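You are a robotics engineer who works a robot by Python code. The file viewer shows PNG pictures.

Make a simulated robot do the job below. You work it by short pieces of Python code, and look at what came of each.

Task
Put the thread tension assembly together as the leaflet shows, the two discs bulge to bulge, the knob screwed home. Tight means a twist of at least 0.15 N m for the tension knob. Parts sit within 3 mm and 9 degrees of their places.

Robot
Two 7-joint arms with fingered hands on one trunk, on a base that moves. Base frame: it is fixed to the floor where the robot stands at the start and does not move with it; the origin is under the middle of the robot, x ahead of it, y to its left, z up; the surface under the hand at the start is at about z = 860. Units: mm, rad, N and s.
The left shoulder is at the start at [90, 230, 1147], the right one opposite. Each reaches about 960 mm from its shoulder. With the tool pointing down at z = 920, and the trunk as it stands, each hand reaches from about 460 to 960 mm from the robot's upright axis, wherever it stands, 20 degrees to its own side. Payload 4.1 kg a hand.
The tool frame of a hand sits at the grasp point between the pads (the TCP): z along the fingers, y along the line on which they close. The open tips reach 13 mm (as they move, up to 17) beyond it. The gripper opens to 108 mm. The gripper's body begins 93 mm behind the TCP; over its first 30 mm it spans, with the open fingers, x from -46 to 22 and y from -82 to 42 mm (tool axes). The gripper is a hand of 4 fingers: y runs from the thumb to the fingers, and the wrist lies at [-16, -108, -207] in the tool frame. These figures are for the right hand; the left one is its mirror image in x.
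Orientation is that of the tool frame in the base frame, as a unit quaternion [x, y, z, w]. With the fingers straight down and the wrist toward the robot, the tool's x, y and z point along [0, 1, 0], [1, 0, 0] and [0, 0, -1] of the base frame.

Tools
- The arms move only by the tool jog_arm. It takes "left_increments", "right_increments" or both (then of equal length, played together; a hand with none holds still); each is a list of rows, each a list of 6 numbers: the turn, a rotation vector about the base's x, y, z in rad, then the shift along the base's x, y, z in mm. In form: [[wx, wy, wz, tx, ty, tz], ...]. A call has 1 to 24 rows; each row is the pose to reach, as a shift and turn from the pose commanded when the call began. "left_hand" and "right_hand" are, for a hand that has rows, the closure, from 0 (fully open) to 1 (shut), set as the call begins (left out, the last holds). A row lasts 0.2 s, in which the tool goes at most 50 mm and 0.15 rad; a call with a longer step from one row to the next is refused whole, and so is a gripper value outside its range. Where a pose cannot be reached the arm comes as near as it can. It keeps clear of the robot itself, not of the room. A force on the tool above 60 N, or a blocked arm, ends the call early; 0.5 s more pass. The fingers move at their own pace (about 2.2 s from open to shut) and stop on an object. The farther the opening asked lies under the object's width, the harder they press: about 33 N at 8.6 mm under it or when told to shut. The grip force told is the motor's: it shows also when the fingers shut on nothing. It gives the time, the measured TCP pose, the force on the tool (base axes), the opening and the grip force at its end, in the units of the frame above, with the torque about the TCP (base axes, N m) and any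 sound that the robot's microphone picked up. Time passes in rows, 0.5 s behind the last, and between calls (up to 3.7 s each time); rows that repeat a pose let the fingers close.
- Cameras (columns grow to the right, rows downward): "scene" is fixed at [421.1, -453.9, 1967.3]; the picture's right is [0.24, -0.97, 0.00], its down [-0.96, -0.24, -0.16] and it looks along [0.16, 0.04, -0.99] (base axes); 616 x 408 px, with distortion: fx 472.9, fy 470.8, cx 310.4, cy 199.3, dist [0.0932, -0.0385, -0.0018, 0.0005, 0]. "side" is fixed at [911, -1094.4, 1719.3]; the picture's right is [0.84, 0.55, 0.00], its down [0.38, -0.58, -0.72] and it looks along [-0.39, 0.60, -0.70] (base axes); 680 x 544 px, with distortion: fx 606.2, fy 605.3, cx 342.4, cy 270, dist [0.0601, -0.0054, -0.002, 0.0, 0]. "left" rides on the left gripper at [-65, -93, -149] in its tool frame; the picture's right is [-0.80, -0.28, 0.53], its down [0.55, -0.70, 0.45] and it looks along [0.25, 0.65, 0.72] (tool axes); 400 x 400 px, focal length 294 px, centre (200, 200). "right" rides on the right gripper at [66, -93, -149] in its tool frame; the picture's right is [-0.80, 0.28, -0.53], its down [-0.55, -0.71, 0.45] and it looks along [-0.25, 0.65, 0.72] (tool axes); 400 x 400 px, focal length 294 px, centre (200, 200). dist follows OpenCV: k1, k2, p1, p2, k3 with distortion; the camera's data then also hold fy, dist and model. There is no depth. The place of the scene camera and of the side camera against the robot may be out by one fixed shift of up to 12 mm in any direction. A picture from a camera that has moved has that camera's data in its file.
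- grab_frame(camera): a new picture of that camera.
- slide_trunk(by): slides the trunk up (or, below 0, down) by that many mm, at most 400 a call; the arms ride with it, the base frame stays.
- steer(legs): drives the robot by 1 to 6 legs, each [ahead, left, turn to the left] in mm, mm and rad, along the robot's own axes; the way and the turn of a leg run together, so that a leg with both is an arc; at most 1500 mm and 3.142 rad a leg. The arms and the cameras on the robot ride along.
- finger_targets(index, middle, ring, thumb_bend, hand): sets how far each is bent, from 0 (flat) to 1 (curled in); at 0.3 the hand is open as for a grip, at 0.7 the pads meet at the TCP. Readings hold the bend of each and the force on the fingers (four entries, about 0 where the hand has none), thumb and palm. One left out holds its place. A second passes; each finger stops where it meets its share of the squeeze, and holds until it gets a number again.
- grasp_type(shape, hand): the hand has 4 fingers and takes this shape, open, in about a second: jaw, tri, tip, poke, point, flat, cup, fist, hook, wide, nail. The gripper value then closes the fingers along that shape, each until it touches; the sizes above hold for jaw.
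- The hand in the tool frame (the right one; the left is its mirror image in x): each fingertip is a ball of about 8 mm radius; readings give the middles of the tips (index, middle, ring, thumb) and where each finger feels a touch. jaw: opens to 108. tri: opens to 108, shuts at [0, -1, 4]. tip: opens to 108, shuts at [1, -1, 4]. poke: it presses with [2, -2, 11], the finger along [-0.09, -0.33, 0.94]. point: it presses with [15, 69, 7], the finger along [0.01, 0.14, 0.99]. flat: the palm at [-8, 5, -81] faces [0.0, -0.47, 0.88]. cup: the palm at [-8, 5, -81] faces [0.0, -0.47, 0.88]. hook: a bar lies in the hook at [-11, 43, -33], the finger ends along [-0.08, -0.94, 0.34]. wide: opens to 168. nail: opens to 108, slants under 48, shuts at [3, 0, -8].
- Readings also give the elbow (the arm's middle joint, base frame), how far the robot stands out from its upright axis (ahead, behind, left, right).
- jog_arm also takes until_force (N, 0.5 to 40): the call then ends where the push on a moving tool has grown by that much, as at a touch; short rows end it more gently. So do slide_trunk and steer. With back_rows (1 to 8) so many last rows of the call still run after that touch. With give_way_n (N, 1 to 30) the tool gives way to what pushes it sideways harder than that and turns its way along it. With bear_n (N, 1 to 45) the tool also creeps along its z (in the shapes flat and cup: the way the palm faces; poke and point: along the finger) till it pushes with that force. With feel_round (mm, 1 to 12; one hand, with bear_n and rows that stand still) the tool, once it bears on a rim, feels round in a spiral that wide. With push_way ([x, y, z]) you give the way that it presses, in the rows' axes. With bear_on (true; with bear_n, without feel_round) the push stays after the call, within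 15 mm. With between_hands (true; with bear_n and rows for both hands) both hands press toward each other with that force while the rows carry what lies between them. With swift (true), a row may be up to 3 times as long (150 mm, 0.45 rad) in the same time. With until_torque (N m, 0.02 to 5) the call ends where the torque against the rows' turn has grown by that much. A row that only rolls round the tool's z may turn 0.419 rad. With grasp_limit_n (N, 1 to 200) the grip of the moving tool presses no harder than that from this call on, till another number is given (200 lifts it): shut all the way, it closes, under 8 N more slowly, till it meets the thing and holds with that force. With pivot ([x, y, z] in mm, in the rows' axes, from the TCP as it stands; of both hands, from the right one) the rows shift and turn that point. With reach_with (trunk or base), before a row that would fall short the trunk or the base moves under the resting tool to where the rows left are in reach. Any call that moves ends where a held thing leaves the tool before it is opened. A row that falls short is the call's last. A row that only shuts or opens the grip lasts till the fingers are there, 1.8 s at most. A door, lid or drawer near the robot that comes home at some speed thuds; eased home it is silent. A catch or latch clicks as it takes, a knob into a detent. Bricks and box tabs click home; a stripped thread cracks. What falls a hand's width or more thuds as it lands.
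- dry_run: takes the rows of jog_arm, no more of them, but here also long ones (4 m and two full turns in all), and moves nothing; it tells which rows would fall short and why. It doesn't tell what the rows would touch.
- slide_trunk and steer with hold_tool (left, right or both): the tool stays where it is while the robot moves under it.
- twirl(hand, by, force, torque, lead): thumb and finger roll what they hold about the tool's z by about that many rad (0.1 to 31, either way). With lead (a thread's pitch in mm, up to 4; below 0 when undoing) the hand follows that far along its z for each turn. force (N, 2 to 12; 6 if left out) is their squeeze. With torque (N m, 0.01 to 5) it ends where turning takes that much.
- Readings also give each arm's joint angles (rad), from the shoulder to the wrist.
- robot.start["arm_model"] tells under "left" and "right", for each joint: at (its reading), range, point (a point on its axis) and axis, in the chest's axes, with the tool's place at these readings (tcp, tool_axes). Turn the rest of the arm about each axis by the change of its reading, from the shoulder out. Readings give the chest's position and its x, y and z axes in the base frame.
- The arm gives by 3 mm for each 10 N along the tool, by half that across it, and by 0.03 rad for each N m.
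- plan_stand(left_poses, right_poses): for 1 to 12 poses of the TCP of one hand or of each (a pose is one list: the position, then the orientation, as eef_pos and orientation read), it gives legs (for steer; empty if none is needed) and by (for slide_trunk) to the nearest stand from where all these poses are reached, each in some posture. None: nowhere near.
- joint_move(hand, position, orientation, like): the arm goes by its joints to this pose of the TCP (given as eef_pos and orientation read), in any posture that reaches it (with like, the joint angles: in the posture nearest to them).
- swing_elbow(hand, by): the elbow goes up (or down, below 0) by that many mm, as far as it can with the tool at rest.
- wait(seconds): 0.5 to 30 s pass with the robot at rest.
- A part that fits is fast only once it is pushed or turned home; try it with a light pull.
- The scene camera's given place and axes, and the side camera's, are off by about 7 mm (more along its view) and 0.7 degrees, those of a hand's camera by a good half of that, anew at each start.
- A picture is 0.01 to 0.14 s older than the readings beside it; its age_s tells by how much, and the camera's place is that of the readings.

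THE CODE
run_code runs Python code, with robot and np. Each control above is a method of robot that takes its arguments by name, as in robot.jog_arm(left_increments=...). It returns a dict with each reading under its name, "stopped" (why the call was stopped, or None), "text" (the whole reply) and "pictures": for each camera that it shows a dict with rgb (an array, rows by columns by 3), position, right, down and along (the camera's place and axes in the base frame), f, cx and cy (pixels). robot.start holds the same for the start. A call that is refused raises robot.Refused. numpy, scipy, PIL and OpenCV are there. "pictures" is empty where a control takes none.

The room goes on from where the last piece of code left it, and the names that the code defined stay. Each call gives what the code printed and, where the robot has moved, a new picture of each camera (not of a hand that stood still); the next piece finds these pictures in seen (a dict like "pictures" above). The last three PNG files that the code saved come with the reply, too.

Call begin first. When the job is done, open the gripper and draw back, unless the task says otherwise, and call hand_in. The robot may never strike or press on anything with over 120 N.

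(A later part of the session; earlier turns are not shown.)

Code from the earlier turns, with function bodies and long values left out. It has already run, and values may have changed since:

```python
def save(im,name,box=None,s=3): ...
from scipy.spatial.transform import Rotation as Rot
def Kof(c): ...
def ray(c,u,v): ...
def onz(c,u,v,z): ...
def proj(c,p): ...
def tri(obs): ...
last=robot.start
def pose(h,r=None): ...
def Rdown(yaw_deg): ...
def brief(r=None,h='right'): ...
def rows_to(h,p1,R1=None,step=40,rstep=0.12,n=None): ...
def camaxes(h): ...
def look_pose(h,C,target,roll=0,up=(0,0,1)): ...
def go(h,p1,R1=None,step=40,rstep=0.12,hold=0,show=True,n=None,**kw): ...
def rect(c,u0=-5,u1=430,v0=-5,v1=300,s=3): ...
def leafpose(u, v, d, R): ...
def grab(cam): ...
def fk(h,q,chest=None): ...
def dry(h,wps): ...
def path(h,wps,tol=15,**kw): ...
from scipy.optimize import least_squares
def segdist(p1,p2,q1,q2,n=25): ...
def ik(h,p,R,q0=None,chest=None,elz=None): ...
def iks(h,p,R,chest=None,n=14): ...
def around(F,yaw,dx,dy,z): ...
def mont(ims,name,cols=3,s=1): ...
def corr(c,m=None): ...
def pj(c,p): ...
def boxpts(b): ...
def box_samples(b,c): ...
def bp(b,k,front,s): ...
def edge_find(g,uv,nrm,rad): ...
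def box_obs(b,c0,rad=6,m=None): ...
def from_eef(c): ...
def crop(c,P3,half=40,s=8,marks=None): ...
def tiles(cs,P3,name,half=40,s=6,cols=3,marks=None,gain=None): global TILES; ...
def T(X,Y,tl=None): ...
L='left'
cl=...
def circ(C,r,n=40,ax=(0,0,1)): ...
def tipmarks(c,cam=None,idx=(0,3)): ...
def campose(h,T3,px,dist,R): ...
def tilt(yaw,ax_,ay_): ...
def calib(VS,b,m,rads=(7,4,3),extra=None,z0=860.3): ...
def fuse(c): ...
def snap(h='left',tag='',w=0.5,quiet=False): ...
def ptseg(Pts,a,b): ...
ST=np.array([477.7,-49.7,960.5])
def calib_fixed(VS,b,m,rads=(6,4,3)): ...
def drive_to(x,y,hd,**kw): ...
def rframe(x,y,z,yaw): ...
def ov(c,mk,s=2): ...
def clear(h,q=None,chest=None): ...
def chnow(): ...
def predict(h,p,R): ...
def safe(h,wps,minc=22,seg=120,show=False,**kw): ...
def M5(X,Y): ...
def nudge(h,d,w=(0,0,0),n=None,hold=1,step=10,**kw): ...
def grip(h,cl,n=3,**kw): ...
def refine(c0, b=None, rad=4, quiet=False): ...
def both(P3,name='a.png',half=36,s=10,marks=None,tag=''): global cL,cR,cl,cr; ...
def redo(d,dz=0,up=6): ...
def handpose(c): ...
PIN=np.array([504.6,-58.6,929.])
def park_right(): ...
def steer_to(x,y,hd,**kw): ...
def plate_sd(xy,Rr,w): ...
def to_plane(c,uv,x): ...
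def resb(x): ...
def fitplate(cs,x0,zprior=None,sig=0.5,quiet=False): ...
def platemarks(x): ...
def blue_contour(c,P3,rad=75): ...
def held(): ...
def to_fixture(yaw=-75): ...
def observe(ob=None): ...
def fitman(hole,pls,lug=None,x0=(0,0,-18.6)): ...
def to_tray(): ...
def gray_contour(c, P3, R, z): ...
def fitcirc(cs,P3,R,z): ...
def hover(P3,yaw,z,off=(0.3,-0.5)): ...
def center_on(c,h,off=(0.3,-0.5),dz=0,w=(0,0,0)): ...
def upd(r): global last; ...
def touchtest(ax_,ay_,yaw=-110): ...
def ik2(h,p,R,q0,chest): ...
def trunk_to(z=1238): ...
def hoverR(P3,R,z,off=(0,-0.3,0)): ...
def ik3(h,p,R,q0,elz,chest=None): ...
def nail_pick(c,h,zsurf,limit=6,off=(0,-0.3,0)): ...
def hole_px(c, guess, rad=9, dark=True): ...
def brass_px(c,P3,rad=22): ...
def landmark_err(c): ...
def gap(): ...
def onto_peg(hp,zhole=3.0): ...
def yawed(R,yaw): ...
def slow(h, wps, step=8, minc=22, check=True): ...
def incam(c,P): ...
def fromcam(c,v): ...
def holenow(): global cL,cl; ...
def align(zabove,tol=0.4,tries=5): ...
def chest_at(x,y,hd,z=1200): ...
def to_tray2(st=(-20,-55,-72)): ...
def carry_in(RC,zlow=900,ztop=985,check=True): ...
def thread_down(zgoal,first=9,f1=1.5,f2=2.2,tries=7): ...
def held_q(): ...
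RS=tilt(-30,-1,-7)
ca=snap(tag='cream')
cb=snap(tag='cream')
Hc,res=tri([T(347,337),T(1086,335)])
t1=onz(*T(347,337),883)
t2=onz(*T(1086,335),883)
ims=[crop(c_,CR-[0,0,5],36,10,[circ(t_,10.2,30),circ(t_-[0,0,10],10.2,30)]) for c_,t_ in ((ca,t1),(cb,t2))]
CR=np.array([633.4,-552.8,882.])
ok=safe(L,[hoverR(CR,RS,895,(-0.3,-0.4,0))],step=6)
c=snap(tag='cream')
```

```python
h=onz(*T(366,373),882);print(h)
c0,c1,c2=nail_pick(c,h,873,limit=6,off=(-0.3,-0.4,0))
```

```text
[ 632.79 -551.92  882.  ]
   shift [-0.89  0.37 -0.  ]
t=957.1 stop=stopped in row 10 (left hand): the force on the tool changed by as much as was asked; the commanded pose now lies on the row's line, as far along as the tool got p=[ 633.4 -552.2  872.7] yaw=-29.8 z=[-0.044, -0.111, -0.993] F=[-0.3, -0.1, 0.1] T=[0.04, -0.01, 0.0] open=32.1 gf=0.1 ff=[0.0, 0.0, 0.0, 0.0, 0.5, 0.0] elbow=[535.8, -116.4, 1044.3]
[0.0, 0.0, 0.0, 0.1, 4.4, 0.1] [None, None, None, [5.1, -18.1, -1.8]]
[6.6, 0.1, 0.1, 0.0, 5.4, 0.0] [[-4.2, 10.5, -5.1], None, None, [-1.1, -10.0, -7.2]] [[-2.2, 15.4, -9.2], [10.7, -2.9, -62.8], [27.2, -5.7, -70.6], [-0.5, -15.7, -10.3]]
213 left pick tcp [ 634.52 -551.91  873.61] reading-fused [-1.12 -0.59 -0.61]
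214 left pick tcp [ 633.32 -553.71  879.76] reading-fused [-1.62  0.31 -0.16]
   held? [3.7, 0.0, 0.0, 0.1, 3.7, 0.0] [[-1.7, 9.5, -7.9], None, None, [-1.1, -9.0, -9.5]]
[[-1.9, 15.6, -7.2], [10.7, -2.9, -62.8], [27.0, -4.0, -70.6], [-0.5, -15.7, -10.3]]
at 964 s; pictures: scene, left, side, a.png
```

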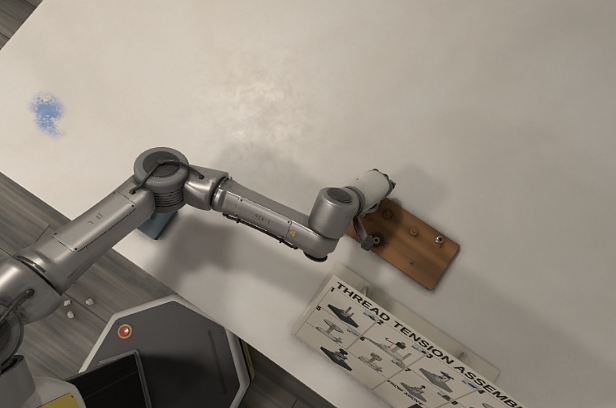

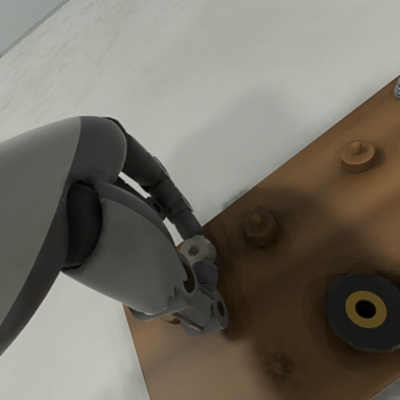

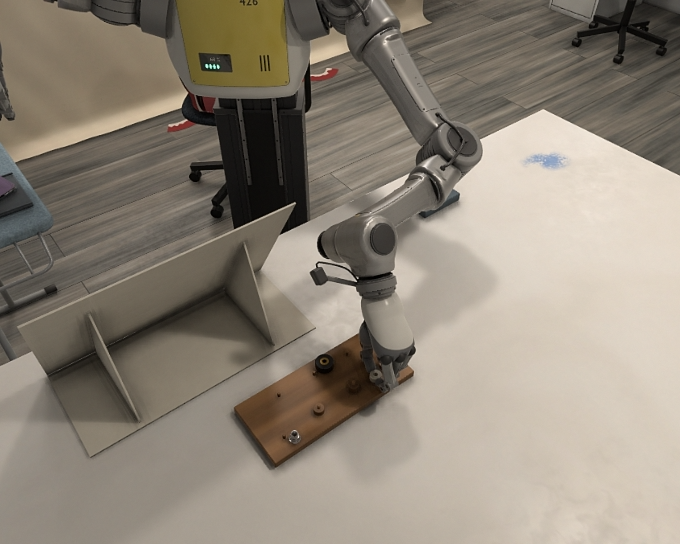

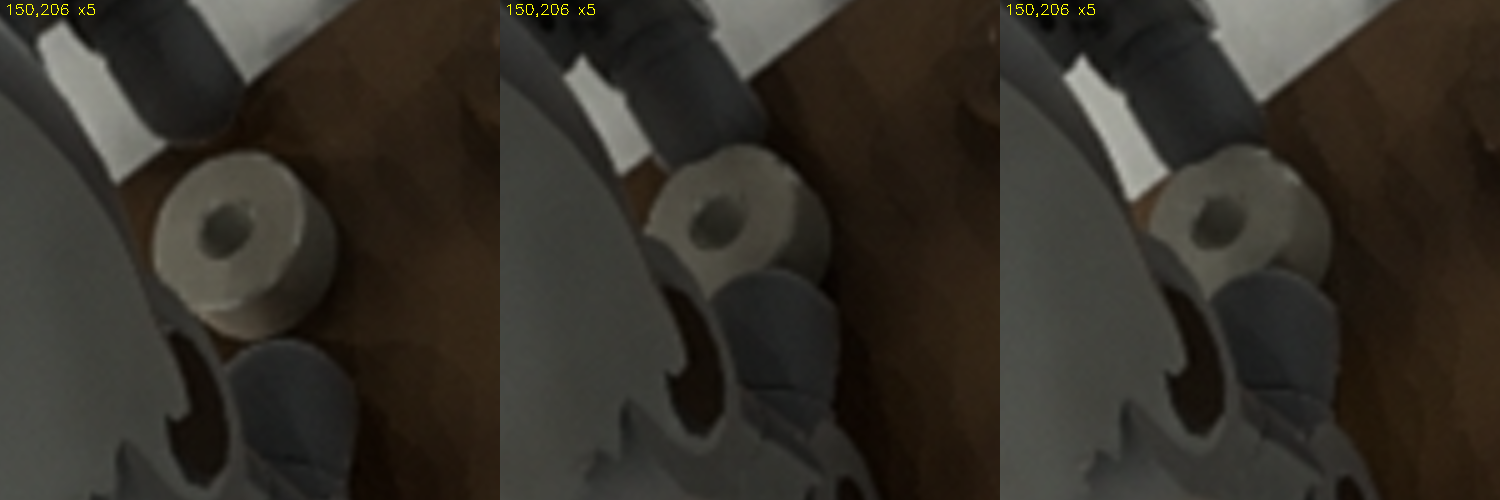

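```python
upd(robot.wait(seconds=2));held();print(last['chest position'],last['left_elbow'])
RC=pose(L)[1]
ok=slow(L,[([634,-552,902],None)],step=4)
c0=snap(tag='carry',quiet=True);held();print(last['left_elbow'])
ok=ok and slow(L,[([625,-470,902],yawed(RC,-55)),([615,-415,895],yawed(RC,-75))],step=6)
c1=snap(tag='carry',quiet=True);held();print(last['left_elbow'])
tiles([c0,c1],np.array([c['tcp'] for c in (c0,c1)]),'a.png',40,8,2)
```

```text
held? [3.7, 0.1, 0.0, 0.0, 3.7, 0.0] [[-1.8, 10.0, -7.7], None, None, [-1.1, -9.9, -9.1]]
[-21.8, -56.4, 1225.6] [535.3, -117.7, 1046.2]
   at [ 635.2 -550.7  903. ] q [0.806, 0.737, -0.782, 1.545, 0.466, -1.354, 1.325] ff [3.7, 0.0, 0.1, 0.1, 3.7, 0.0] clear 43.0
   held? [3.7, 0.0, 0.0, 0.0, 3.8, 0.0] [[-1.0, 10.0, -7.8], None, None, [-1.0, -8.6, -8.6]]
[540.4, -120.8, 1057.8]
   at [ 616.4 -414.6  896.6] q [0.564, 1.173, -0.723, 1.899, 1.018, -0.881, 0.546] ff [4.1, 0.1, 0.1, 0.0, 4.0, 0.0] clear 185.0
   held? [4.1, 0.1, 0.0, 0.0, 4.2, 0.0] [[-2.5, 10.2, -7.6], None, None, [-1.3, -8.6, -9.1]]
[585.3, 47.9, 1111.4]
at 976 s; pictures: scene, left, side, a.png
```

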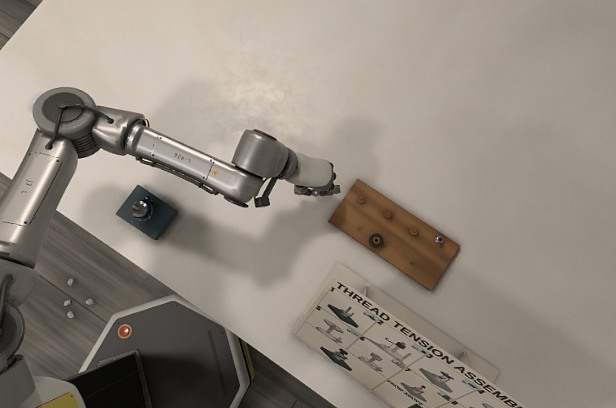

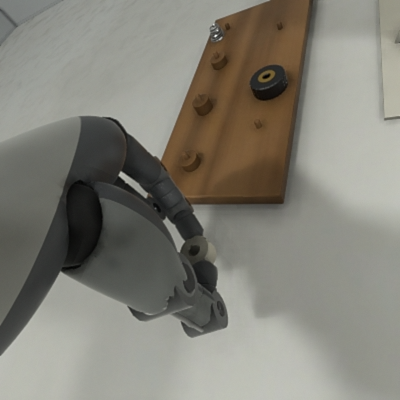

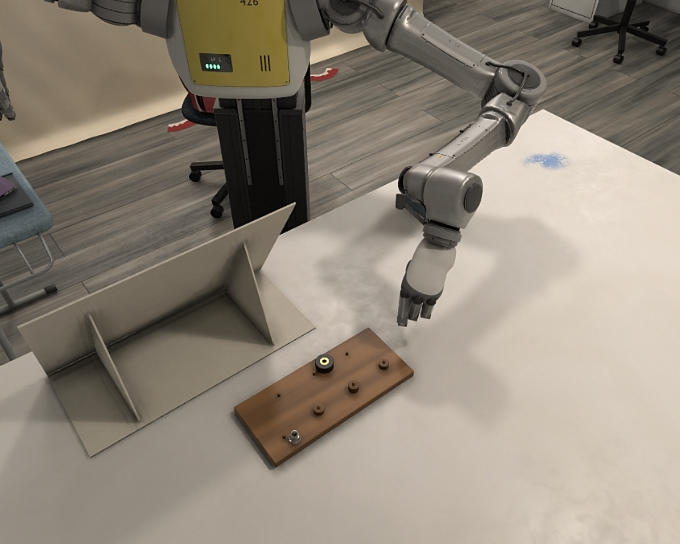

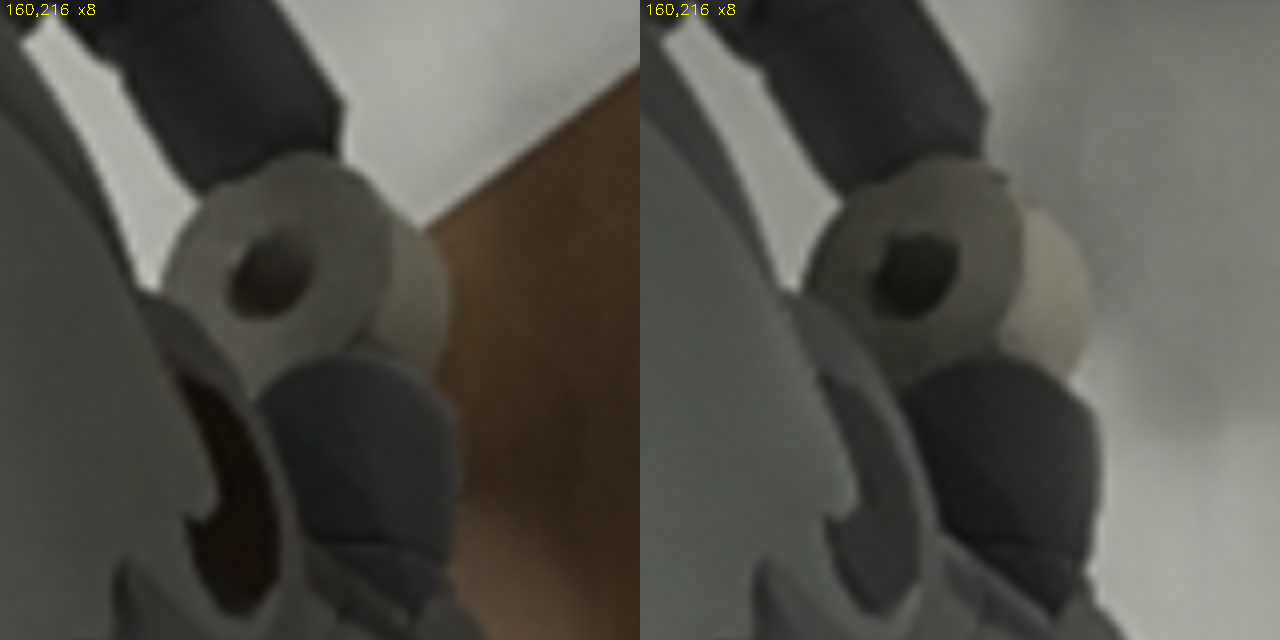

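```python
c2=snap(tag='carry',w=4,quiet=True);held();print(last['left_fingertips'])
def cyl_marks(c,ptop,ang,r=10,hh=9.3,ax=0):
    n=(c['R']*Rot.from_euler('xy',[ax,ang],degrees=True)*c['R'].inv()).apply([0,0,1]);return [circ(ptop,r,30,n),circ(ptop-n*hh,r,30,n)]
top=onz(corr(c2),160+(916-640+.5)/8-.5,216+(276+.5)/8-.5,c2['tcp'][2]+7.5);print(c2['R'].inv().apply(top-c2['tcp']))
mont([crop(c2,c2['tcp'],32,7,cyl_marks(c2,top,a)) for a in (0,-8,-16)]+[crop(c2,c2['tcp'],32,7,cyl_marks(c2,top,a)) for a in (8,16)]+[crop(c1,c1['tcp'],32,7)],'a.png',3)
```

```text
held? [4.1, 0.0, 0.0, 0.0, 4.1, 0.0] [[-1.8, 9.5, -9.1], None, None, [-1.2, -9.2, -9.2]]
[[-3.0, 15.9, -7.9], [10.7, -2.9, -62.8], [27.0, -4.0, -70.6], [-0.5, -15.7, -10.3]]
[-0.9   0.79 -7.44]
at 980 s; pictures: scene, side, a.png
```

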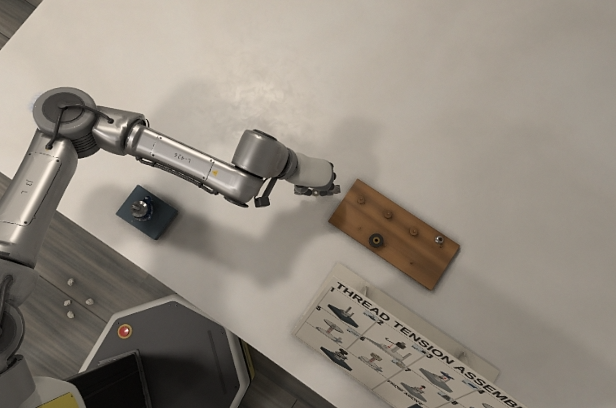

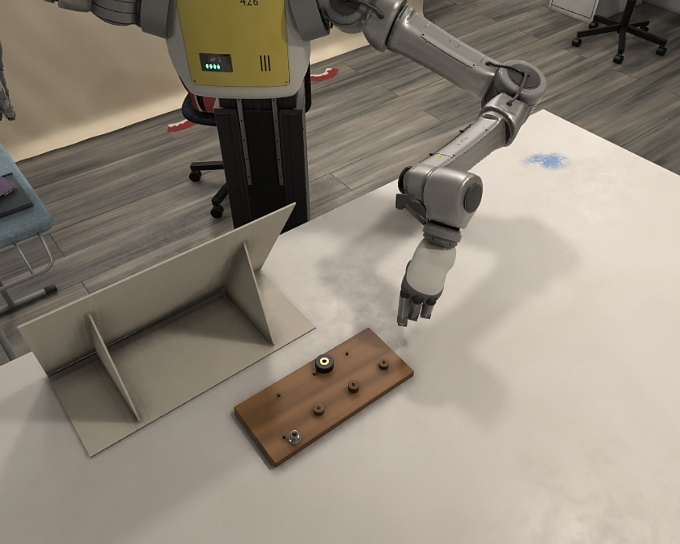

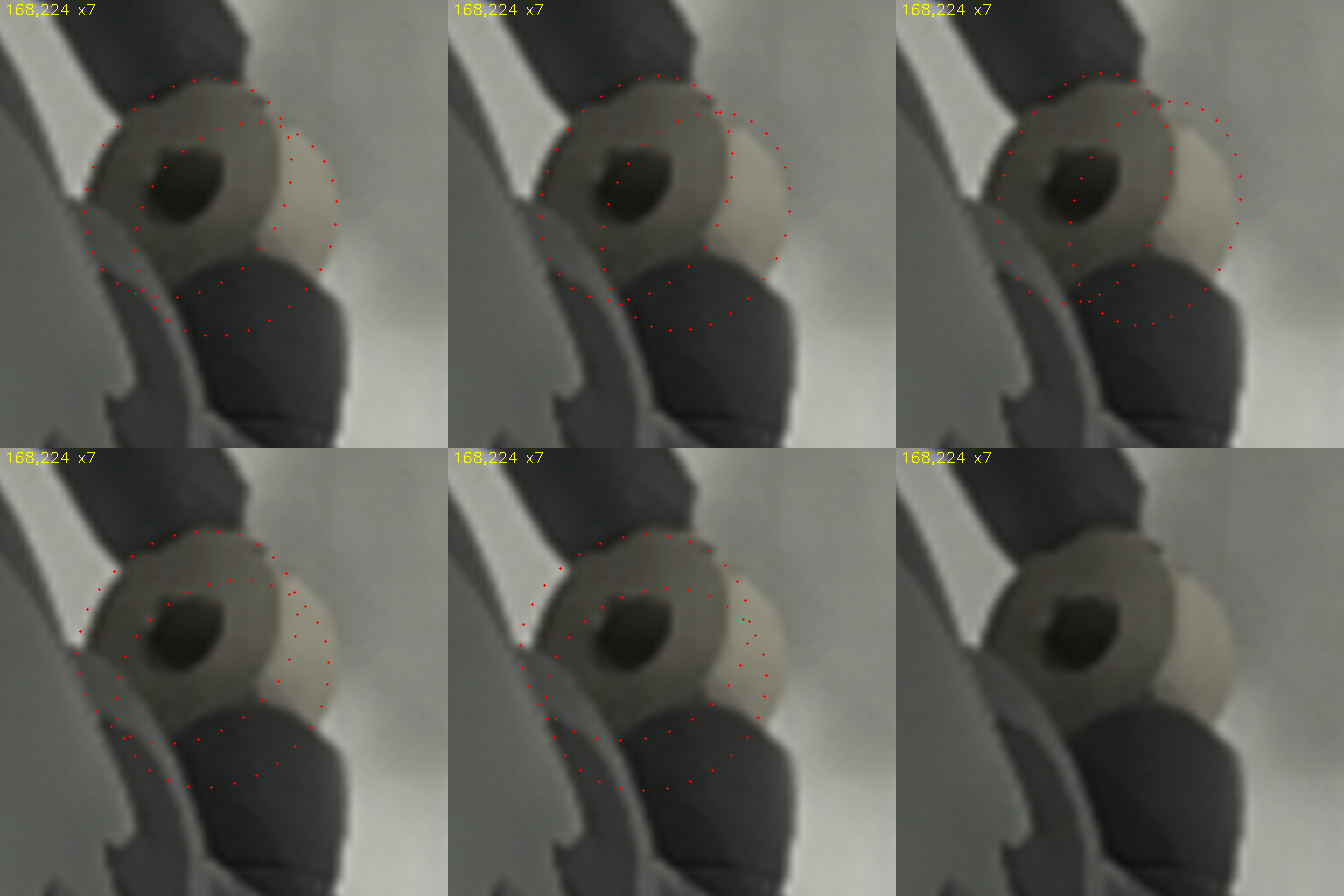

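```python
ok=carry_in(RC,zlow=895)
c3=snap(tag='carry',quiet=True)
mont([crop(c_,c_['tcp'],32,7) for c_ in (c2,c3)],'b.png',2)
ok=ok and observe()
if ok:
    R=yawed(RC,-75)
    tgt=ST+[0,0,18]-R.apply([0,0.3,0])*[1,1,0]
    slow(L,[(tgt+[0,0,6],R),(tgt,R)],step=6)
    both(ST+[0,0,14],half=40,s=9,marks=[ST,PIN])
```

```text
at [ 616.4 -414.7  896.6] q [0.564, 1.173, -0.723, 1.899, 1.018, -0.881, 0.546] ff [4.1, 0.0, 0.0, 0.0, 4.1, 0.0] clear 185.0
base [-89.0, 7.7, -0.785] None left tcp [616.3, -414.7, 895.2] [0.983, 0.716, -0.874, 1.316, 1.176, -0.941, 0.176]
   held? [4.0, 0.0, 0.0, 0.0, 4.1, 0.0] [[-2.5, 9.6, -9.3], None, None, [-1.3, -9.9, -8.5]]
   at [585.1  -0.5 983.5] q [0.113, 1.911, -0.442, 2.119, 2.014, -0.476, -0.257] ff [4.8, 0.0, 0.1, 0.1, 4.8, 0.0] clear 468.0
base [-131.5, 46.9, 0.005] None left tcp [585.5, -1.4, 985.0] [1.229, 0.429, -0.876, 1.293, 1.517, -1.203, -0.33]
   held? [4.4, 0.0, 0.0, 0.0, 4.4, 0.1] [[-2.6, 10.0, -7.9], None, None, [-1.0, -10.0, -9.6]]
   held? [4.4, 0.0, 0.0, 0.0, 4.4, 0.1] [[-2.6, 10.0, -7.9], None, None, [-1.0, -10.0, -9.6]]
observer True 174.0 [1.121, 1.23, -1.447, 2.368, 0.583, -1.157, 1.478]
   at [479.1 -49.3 977.5] q [1.122, 0.461, -0.942, 1.719, 1.316, -1.171, 0.044] ff [4.8, 0.0, 0.0, 0.1, 4.8, 0.0] clear 384.0
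tcp [479.42 -48.88 978.22] meanF [-0.04, -0.49, -0.11] touch [[-1.7, 9.8, -8.2], None, None, [-0.9, -10.2, -9.0]]
   refine left 45 edges, shift [ 0.1  -0.11 -0.31] rms 0.13
   refine right 35 edges, shift [-0.04  0.47  0.14] rms 0.09
at 1021 s; pictures: scene, right, left, side, b.png, a.png
```

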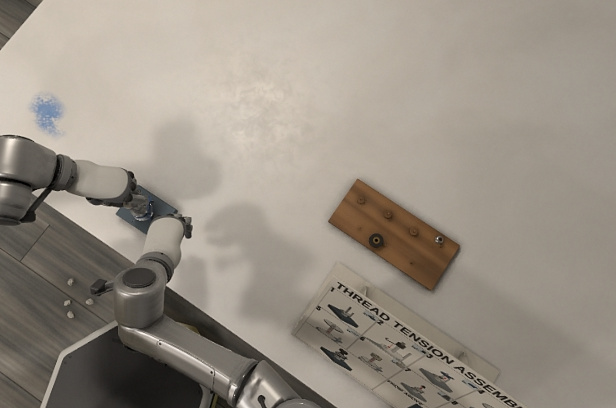

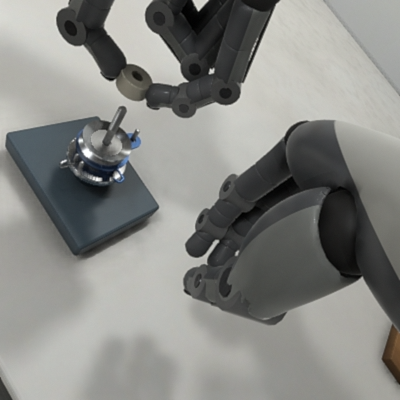

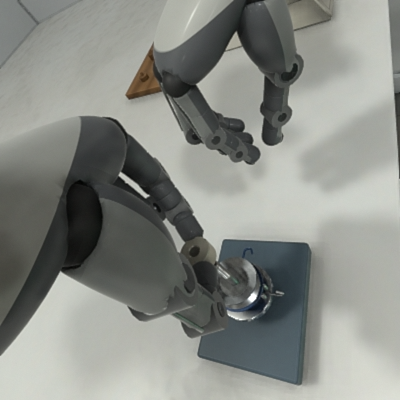

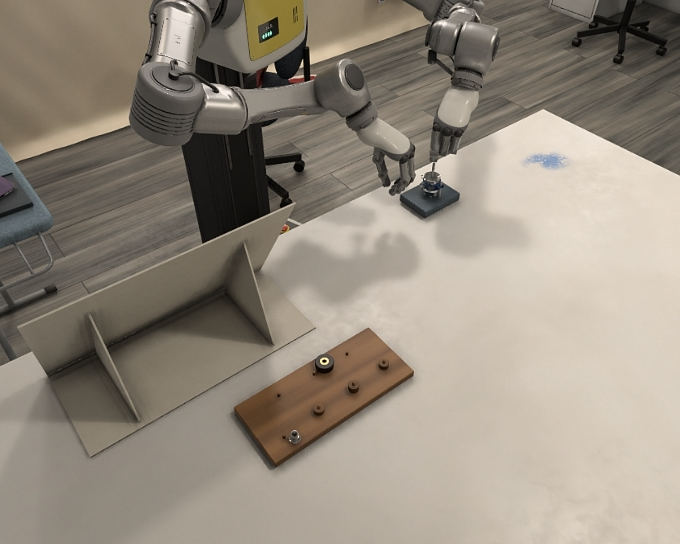

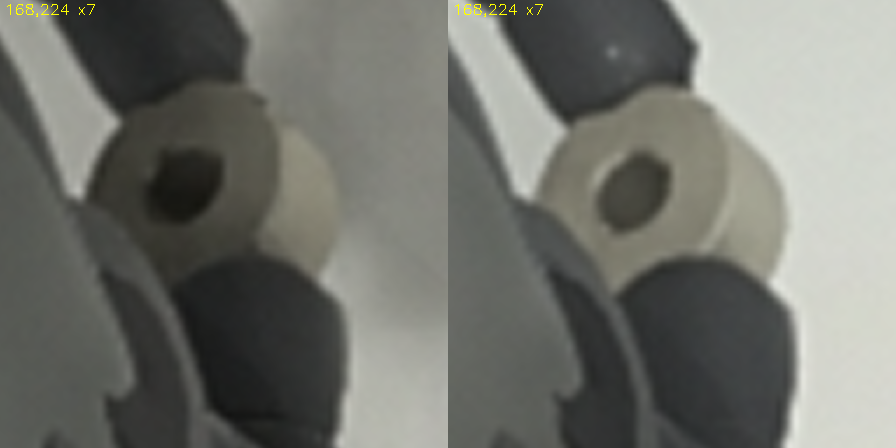

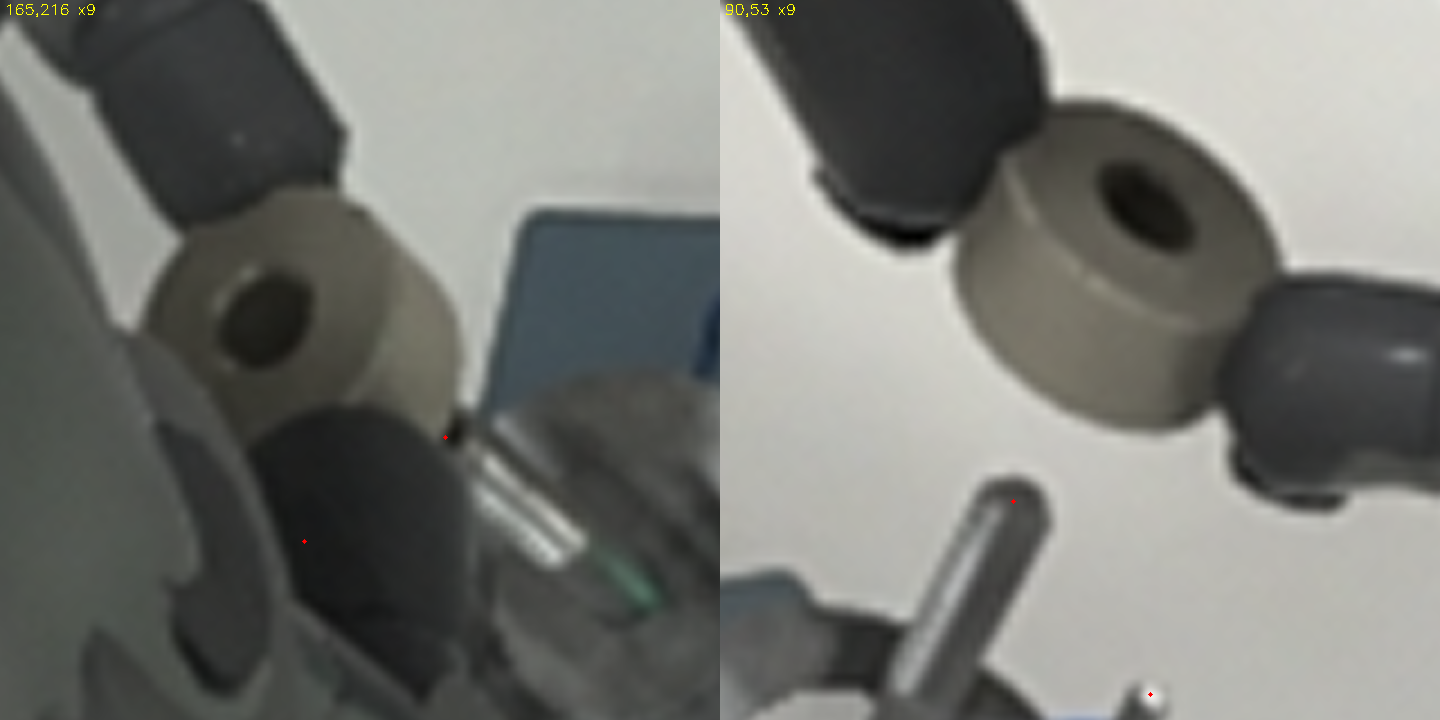

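```python
def fitcyl(cen,rims,x0,fix=None):
    # cen: [(T obs)] of the top centre; rims: list of (obs, level 0 top / 1 bottom)
    def unpack(x):
        n=np.array([x[3],x[4],1.]);n/=np.linalg.norm(n);return x[:3],n,x[5],x[6]
    def f(x):
        p,n,r,hh=unpack(x);out=[]
        for c,u,v in cen: out+=list(pj(c,p)[0]-[u,v])
        for (c,u,v),lv in rims:
            q=pj(c,circ(p-n*hh*lv,r,180,n));dd=np.hypot(*(q-[u,v]).T);i=dd.argmin()
            t=q[(i+1)%180]-q[i-1];t/=np.linalg.norm(t);e=np.array([u,v])-q[i];out.append(e[0]*t[1]-e[1]*t[0])
        if fix: out+=[(r-fix[0])*3,(hh-fix[1])*3]
        return np.array(out)
    s=least_squares(f,x0,x_scale=[1,1,1,.05,.05,1,1],diff_step=None);p,n,r,hh=unpack(s.x)
    print('top',p,'axis',np.round(n,3).tolist(),'lean',round(np.degrees(np.arccos(n[2])),1),'r',round(r,2),'h',round(hh,2),'rms',round(s.fun.std(),2));return p,n,r,hh
cen=[T(265,320),T(1147,207)]
rims=[(T(*q),0) for q in [(150,310),(290,187),(330,192),(388,290),(372,355),(348,395),(1085,98),(1150,112),(1210,150),(1260,210),(1020,200),(1085,278),(1160,320),(1210,328)]]+[(T(*q),1) for q in [(440,295),(460,345),(455,400),(953,262),(965,320),(1010,378),(1080,420),(1140,433),(1190,424)]]
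p0,_=tri(cen)
ptop,n,r_,hh=fitcyl(cen,rims,np.r_[p0,0,0,10,9.3])
print('bottom-ST',ptop-n*hh-ST,'axis in tool',cl['R'].inv().apply(n))
tiles([cL,cR],ST+[0,0,14],'a.png',40,9,2,[circ(ptop,r_,30,n),circ(ptop-n*hh,r_,30,n),ST])
```

```text
top [479.19 -48.46 986.94] axis [-0.005, -0.042, 0.999] lean 2.4 r 9.46 h 10.69 rms 0.29
bottom-ST [ 1.54  1.69 15.75] axis in tool [-0.13  0.06 -0.99]
at 1021 s; pictures: a.png
```

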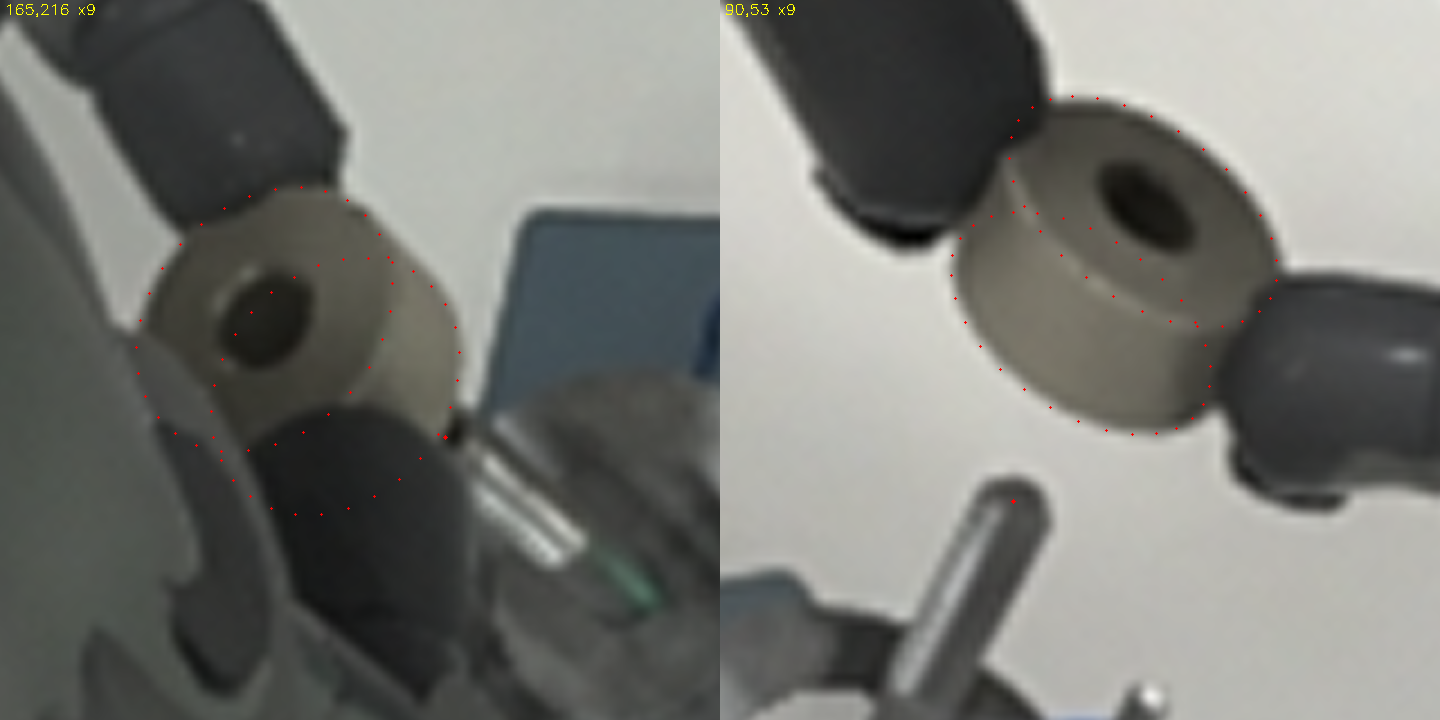

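```python
H=ptop-n*hh;HC=incam(cL,H);TC=incam(cL,ptop)
w=np.cross(n,[0,0,1]);nudge(L,[0,0,0],w=w,n=3,pivot=list(H-cl['tcp']))
h=align(3.5)
both(ST+[0,0,6],half=36,s=10)
pt=fromcam(cL,TC);pb=fromcam(cL,HC);n_=(pt-pb)/np.linalg.norm(pt-pb);print(pb-ST,n_*57.3)
tiles([cL,cR],ST+[0,0,6],'a.png',36,10,2,[circ(pt,r_,30,n_),circ(pb,r_,30,n_),ST])
```

```text
hole-ST [ 1.88  1.34 17.11] F [0.25, 0.01, -0.14] ff [4.8, 0.0, 0.0, 0.0, 5.1, 0.1]
   hole-ST [ 0.74 -0.43  3.84] F [-0.53, 0.25, 0.06] ff [5.0, 0.0, 0.1, 0.1, 5.0, 0.0]
   hole-ST [-0.41 -0.23  3.79] F [-0.24, 0.05, 0.23] ff [4.7, 0.0, 0.0, 0.0, 4.7, 0.1]
   hole-ST [-0.85  0.67  2.77] F [0.22, 0.07, -0.21] ff [4.6, 0.0, 0.0, 0.0, 4.7, 0.0]
   hole-ST [0.4  0.06 3.11] F [-0.29, -0.23, -0.16] ff [4.8, 0.0, 0.1, 0.0, 4.8, 0.0]
   hole-ST [0.37 0.07 3.09] F [-0.44, 0.18, -0.12] ff [4.4, 0.0, 0.0, 0.0, 4.5, 0.0]
tcp [477.87 -50.7  965.68] meanF [0.08, 0.07, -0.29] touch [[-1.9, 10.0, -8.3], None, None, [-0.3, -9.0, -9.2]]
   refine left 44 edges, shift [ 0.43  0.13 -0.39] rms 0.13
   refine right 35 edges, shift [-0.05  0.46  0.14] rms 0.08
[0.37 0.08 3.1 ] [ 0.25 -0.45 57.3 ]
at 1030 s; pictures: scene, left, side, a.png
```

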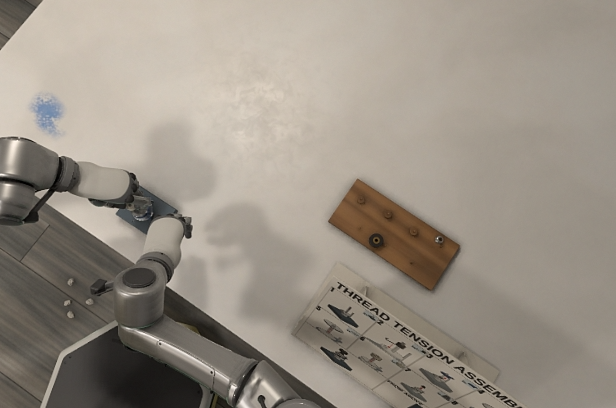

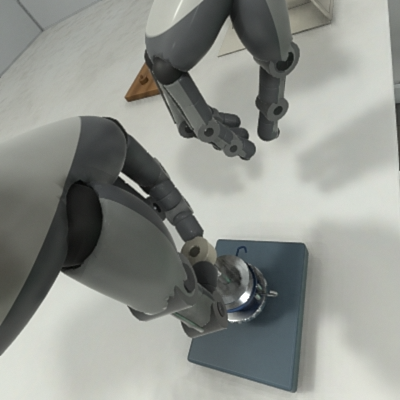

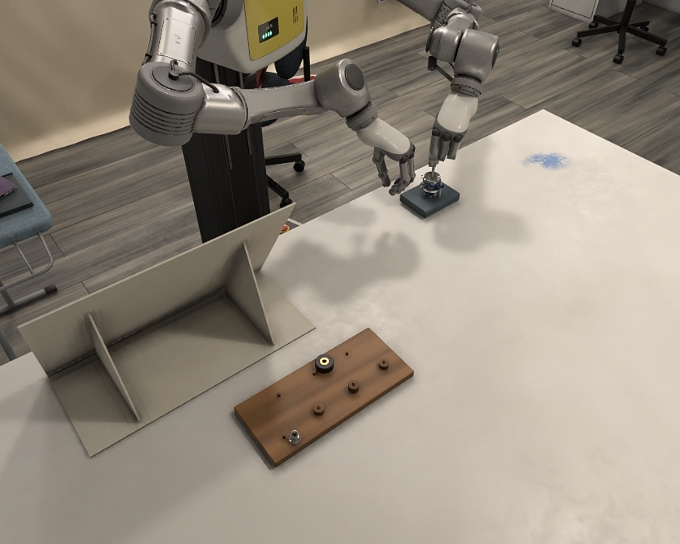

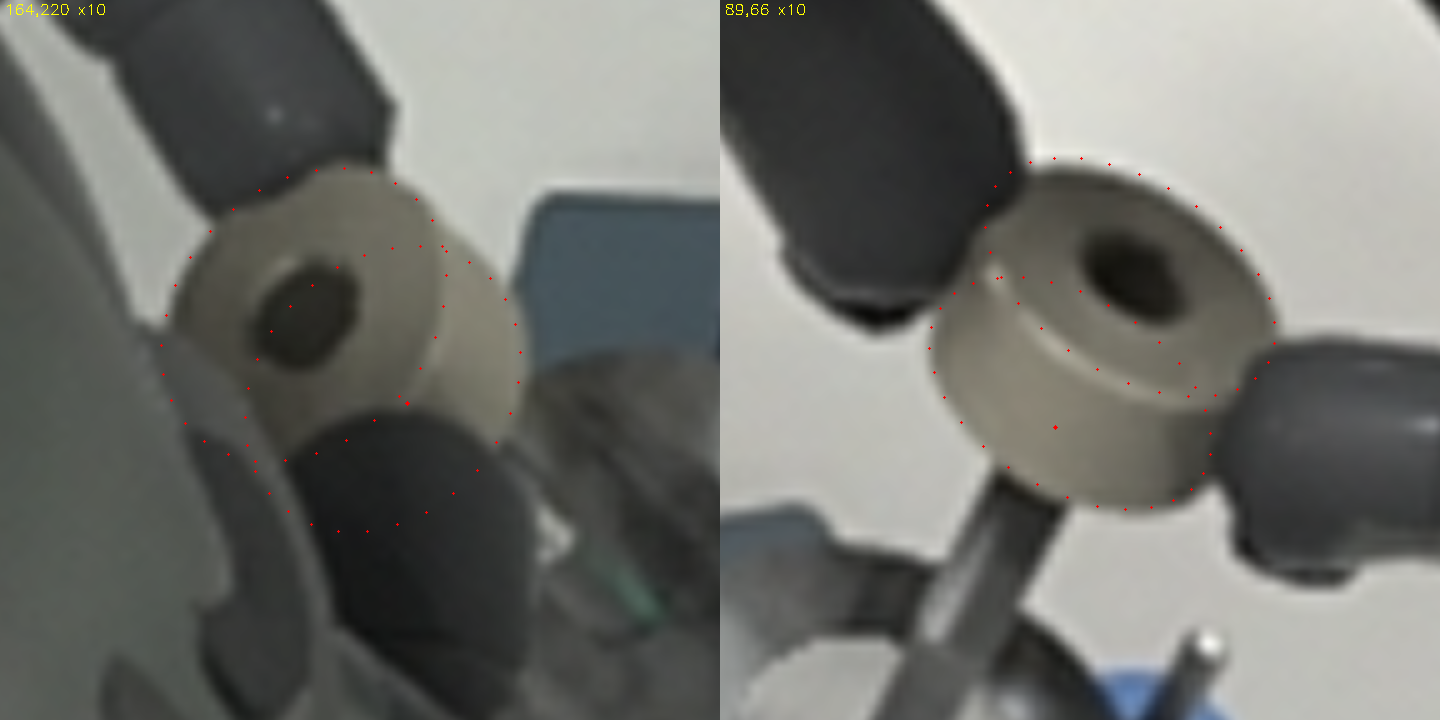

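```python
h=thread_down(930,first=9)
both(h+[0,0,8],half=45,s=8,marks=[ST])
```

```text
False [-0.4, -0.9, 0.2] [477.3, -49.0, 956.5]
   hole-ST [-0.49  0.92 -6.22] F [0.39, -1.06, -0.21] ff [5.5, 0.0, 0.0, 0.0, 4.5, 0.1]
False [-0.2, -0.7, 0.2] [478.1, -50.0, 949.8] [[-1.5, 9.8, -7.5], None, None, [-1.1, -8.1, -8.8]]
   hole-ST [  0.53  -0.4  -12.6 ] F [-0.27, 0.46, -0.35] ff [4.8, 0.1, 0.0, 0.1, 4.9, 0.0]
False [-0.3, 0.4, -0.7] [478.8, -49.2, 942.0] [[-1.8, 10.5, -8.2], None, None, [-1.5, -9.0, -8.8]]
   hole-ST [  0.38   0.55 -20.04] F [-0.16, -0.03, 0.23] ff [4.9, 0.0, 0.0, 0.1, 4.9, 0.0]
False [0.9, 1.2, -0.5] [477.2, -51.6, 934.3] [[-2.0, 9.2, -8.5], None, None, [-1.2, -10.0, -8.9]]
   hole-ST [  0.03  -0.87 -27.36] F [-0.09, 0.85, 0.18] ff [4.5, 0.0, 0.1, 0.0, 5.5, 0.0]
False [-0.7, 0.6, -0.3] [477.2, -50.6, 931.0] [[-1.9, 9.8, -7.8], None, None, [-1.1, -8.8, -9.6]]
   hole-ST [  0.12   0.22 -31.07] F [0.34, -0.01, 0.03] ff [4.7, 0.1, 0.0, 0.0, 4.8, 0.1]
tcp [477.93 -50.   931.02] meanF [0.13, 0.24, 0.12] touch [[-1.9, 10.0, -8.0], None, None, [-1.1, -9.2, -9.4]]
   refine left 45 edges, shift [ 0.14 -0.37  0.14] rms 0.14
   refine right 32 edges, shift [-0.04  0.44  0.15] rms 0.09
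at 1044 s; pictures: scene, left, side, a.png
```

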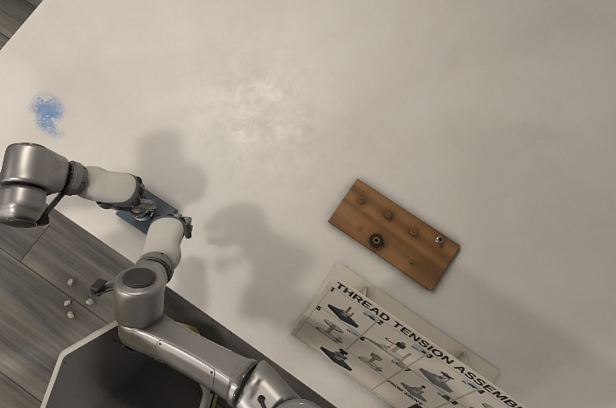

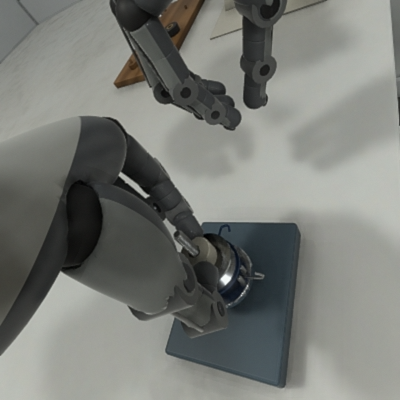

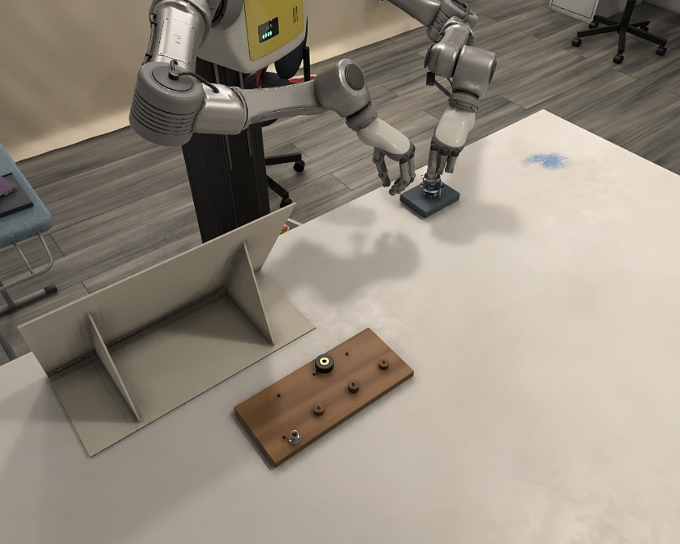

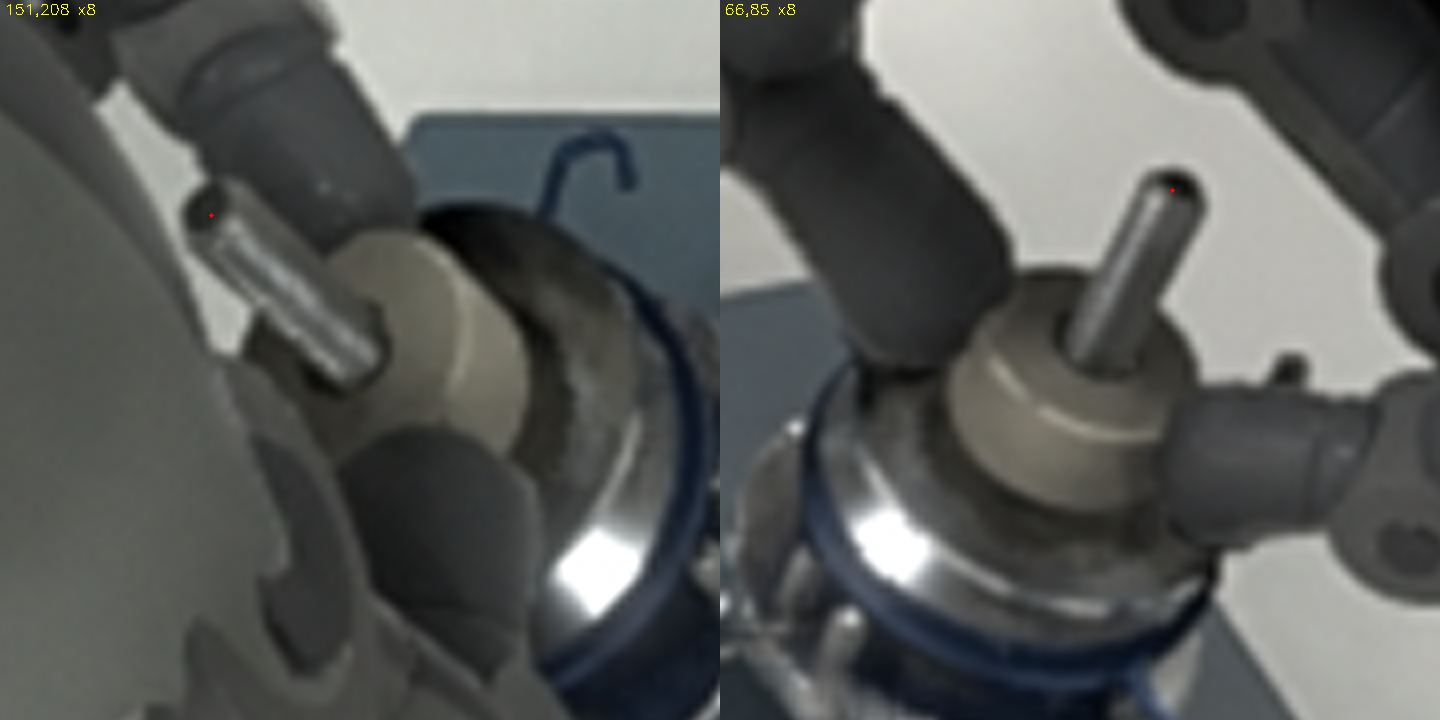

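```python
grip(L,0.68,n=5);print(last.get('left_touch'))
r=nudge(L,[0,0,48],step=5,hold=0,until_force=3);print(r['stopped'],r['left_eef_pos'])
both(ST-[0,0,28],half=45,s=8,marks=[circ(ST*[1,1,0]+[0,0,932.5],9.5,30),ST])
```

```text
grip 0.68 open 34.6 gf 0.1 ff [0.0, 0.0, 0.0, 0.0, 0.1, 0.0] tips [-0.6, 25.4, -7.6] [1.4, -25.3, -9.3] F [0.4, -0.1, -0.5]
None
None [477.1, -50.7, 978.7]
tcp [477.68 -50.71 978.82] meanF [-0.35, 0.12, -0.55] touch None
   refine left 42 edges, shift [ 0.37 -0.3   0.  ] rms 0.14
   refine right 35 edges, shift [-0.    0.47  0.14] rms 0.09
at 1049 s; pictures: scene, left, side, a.png
```

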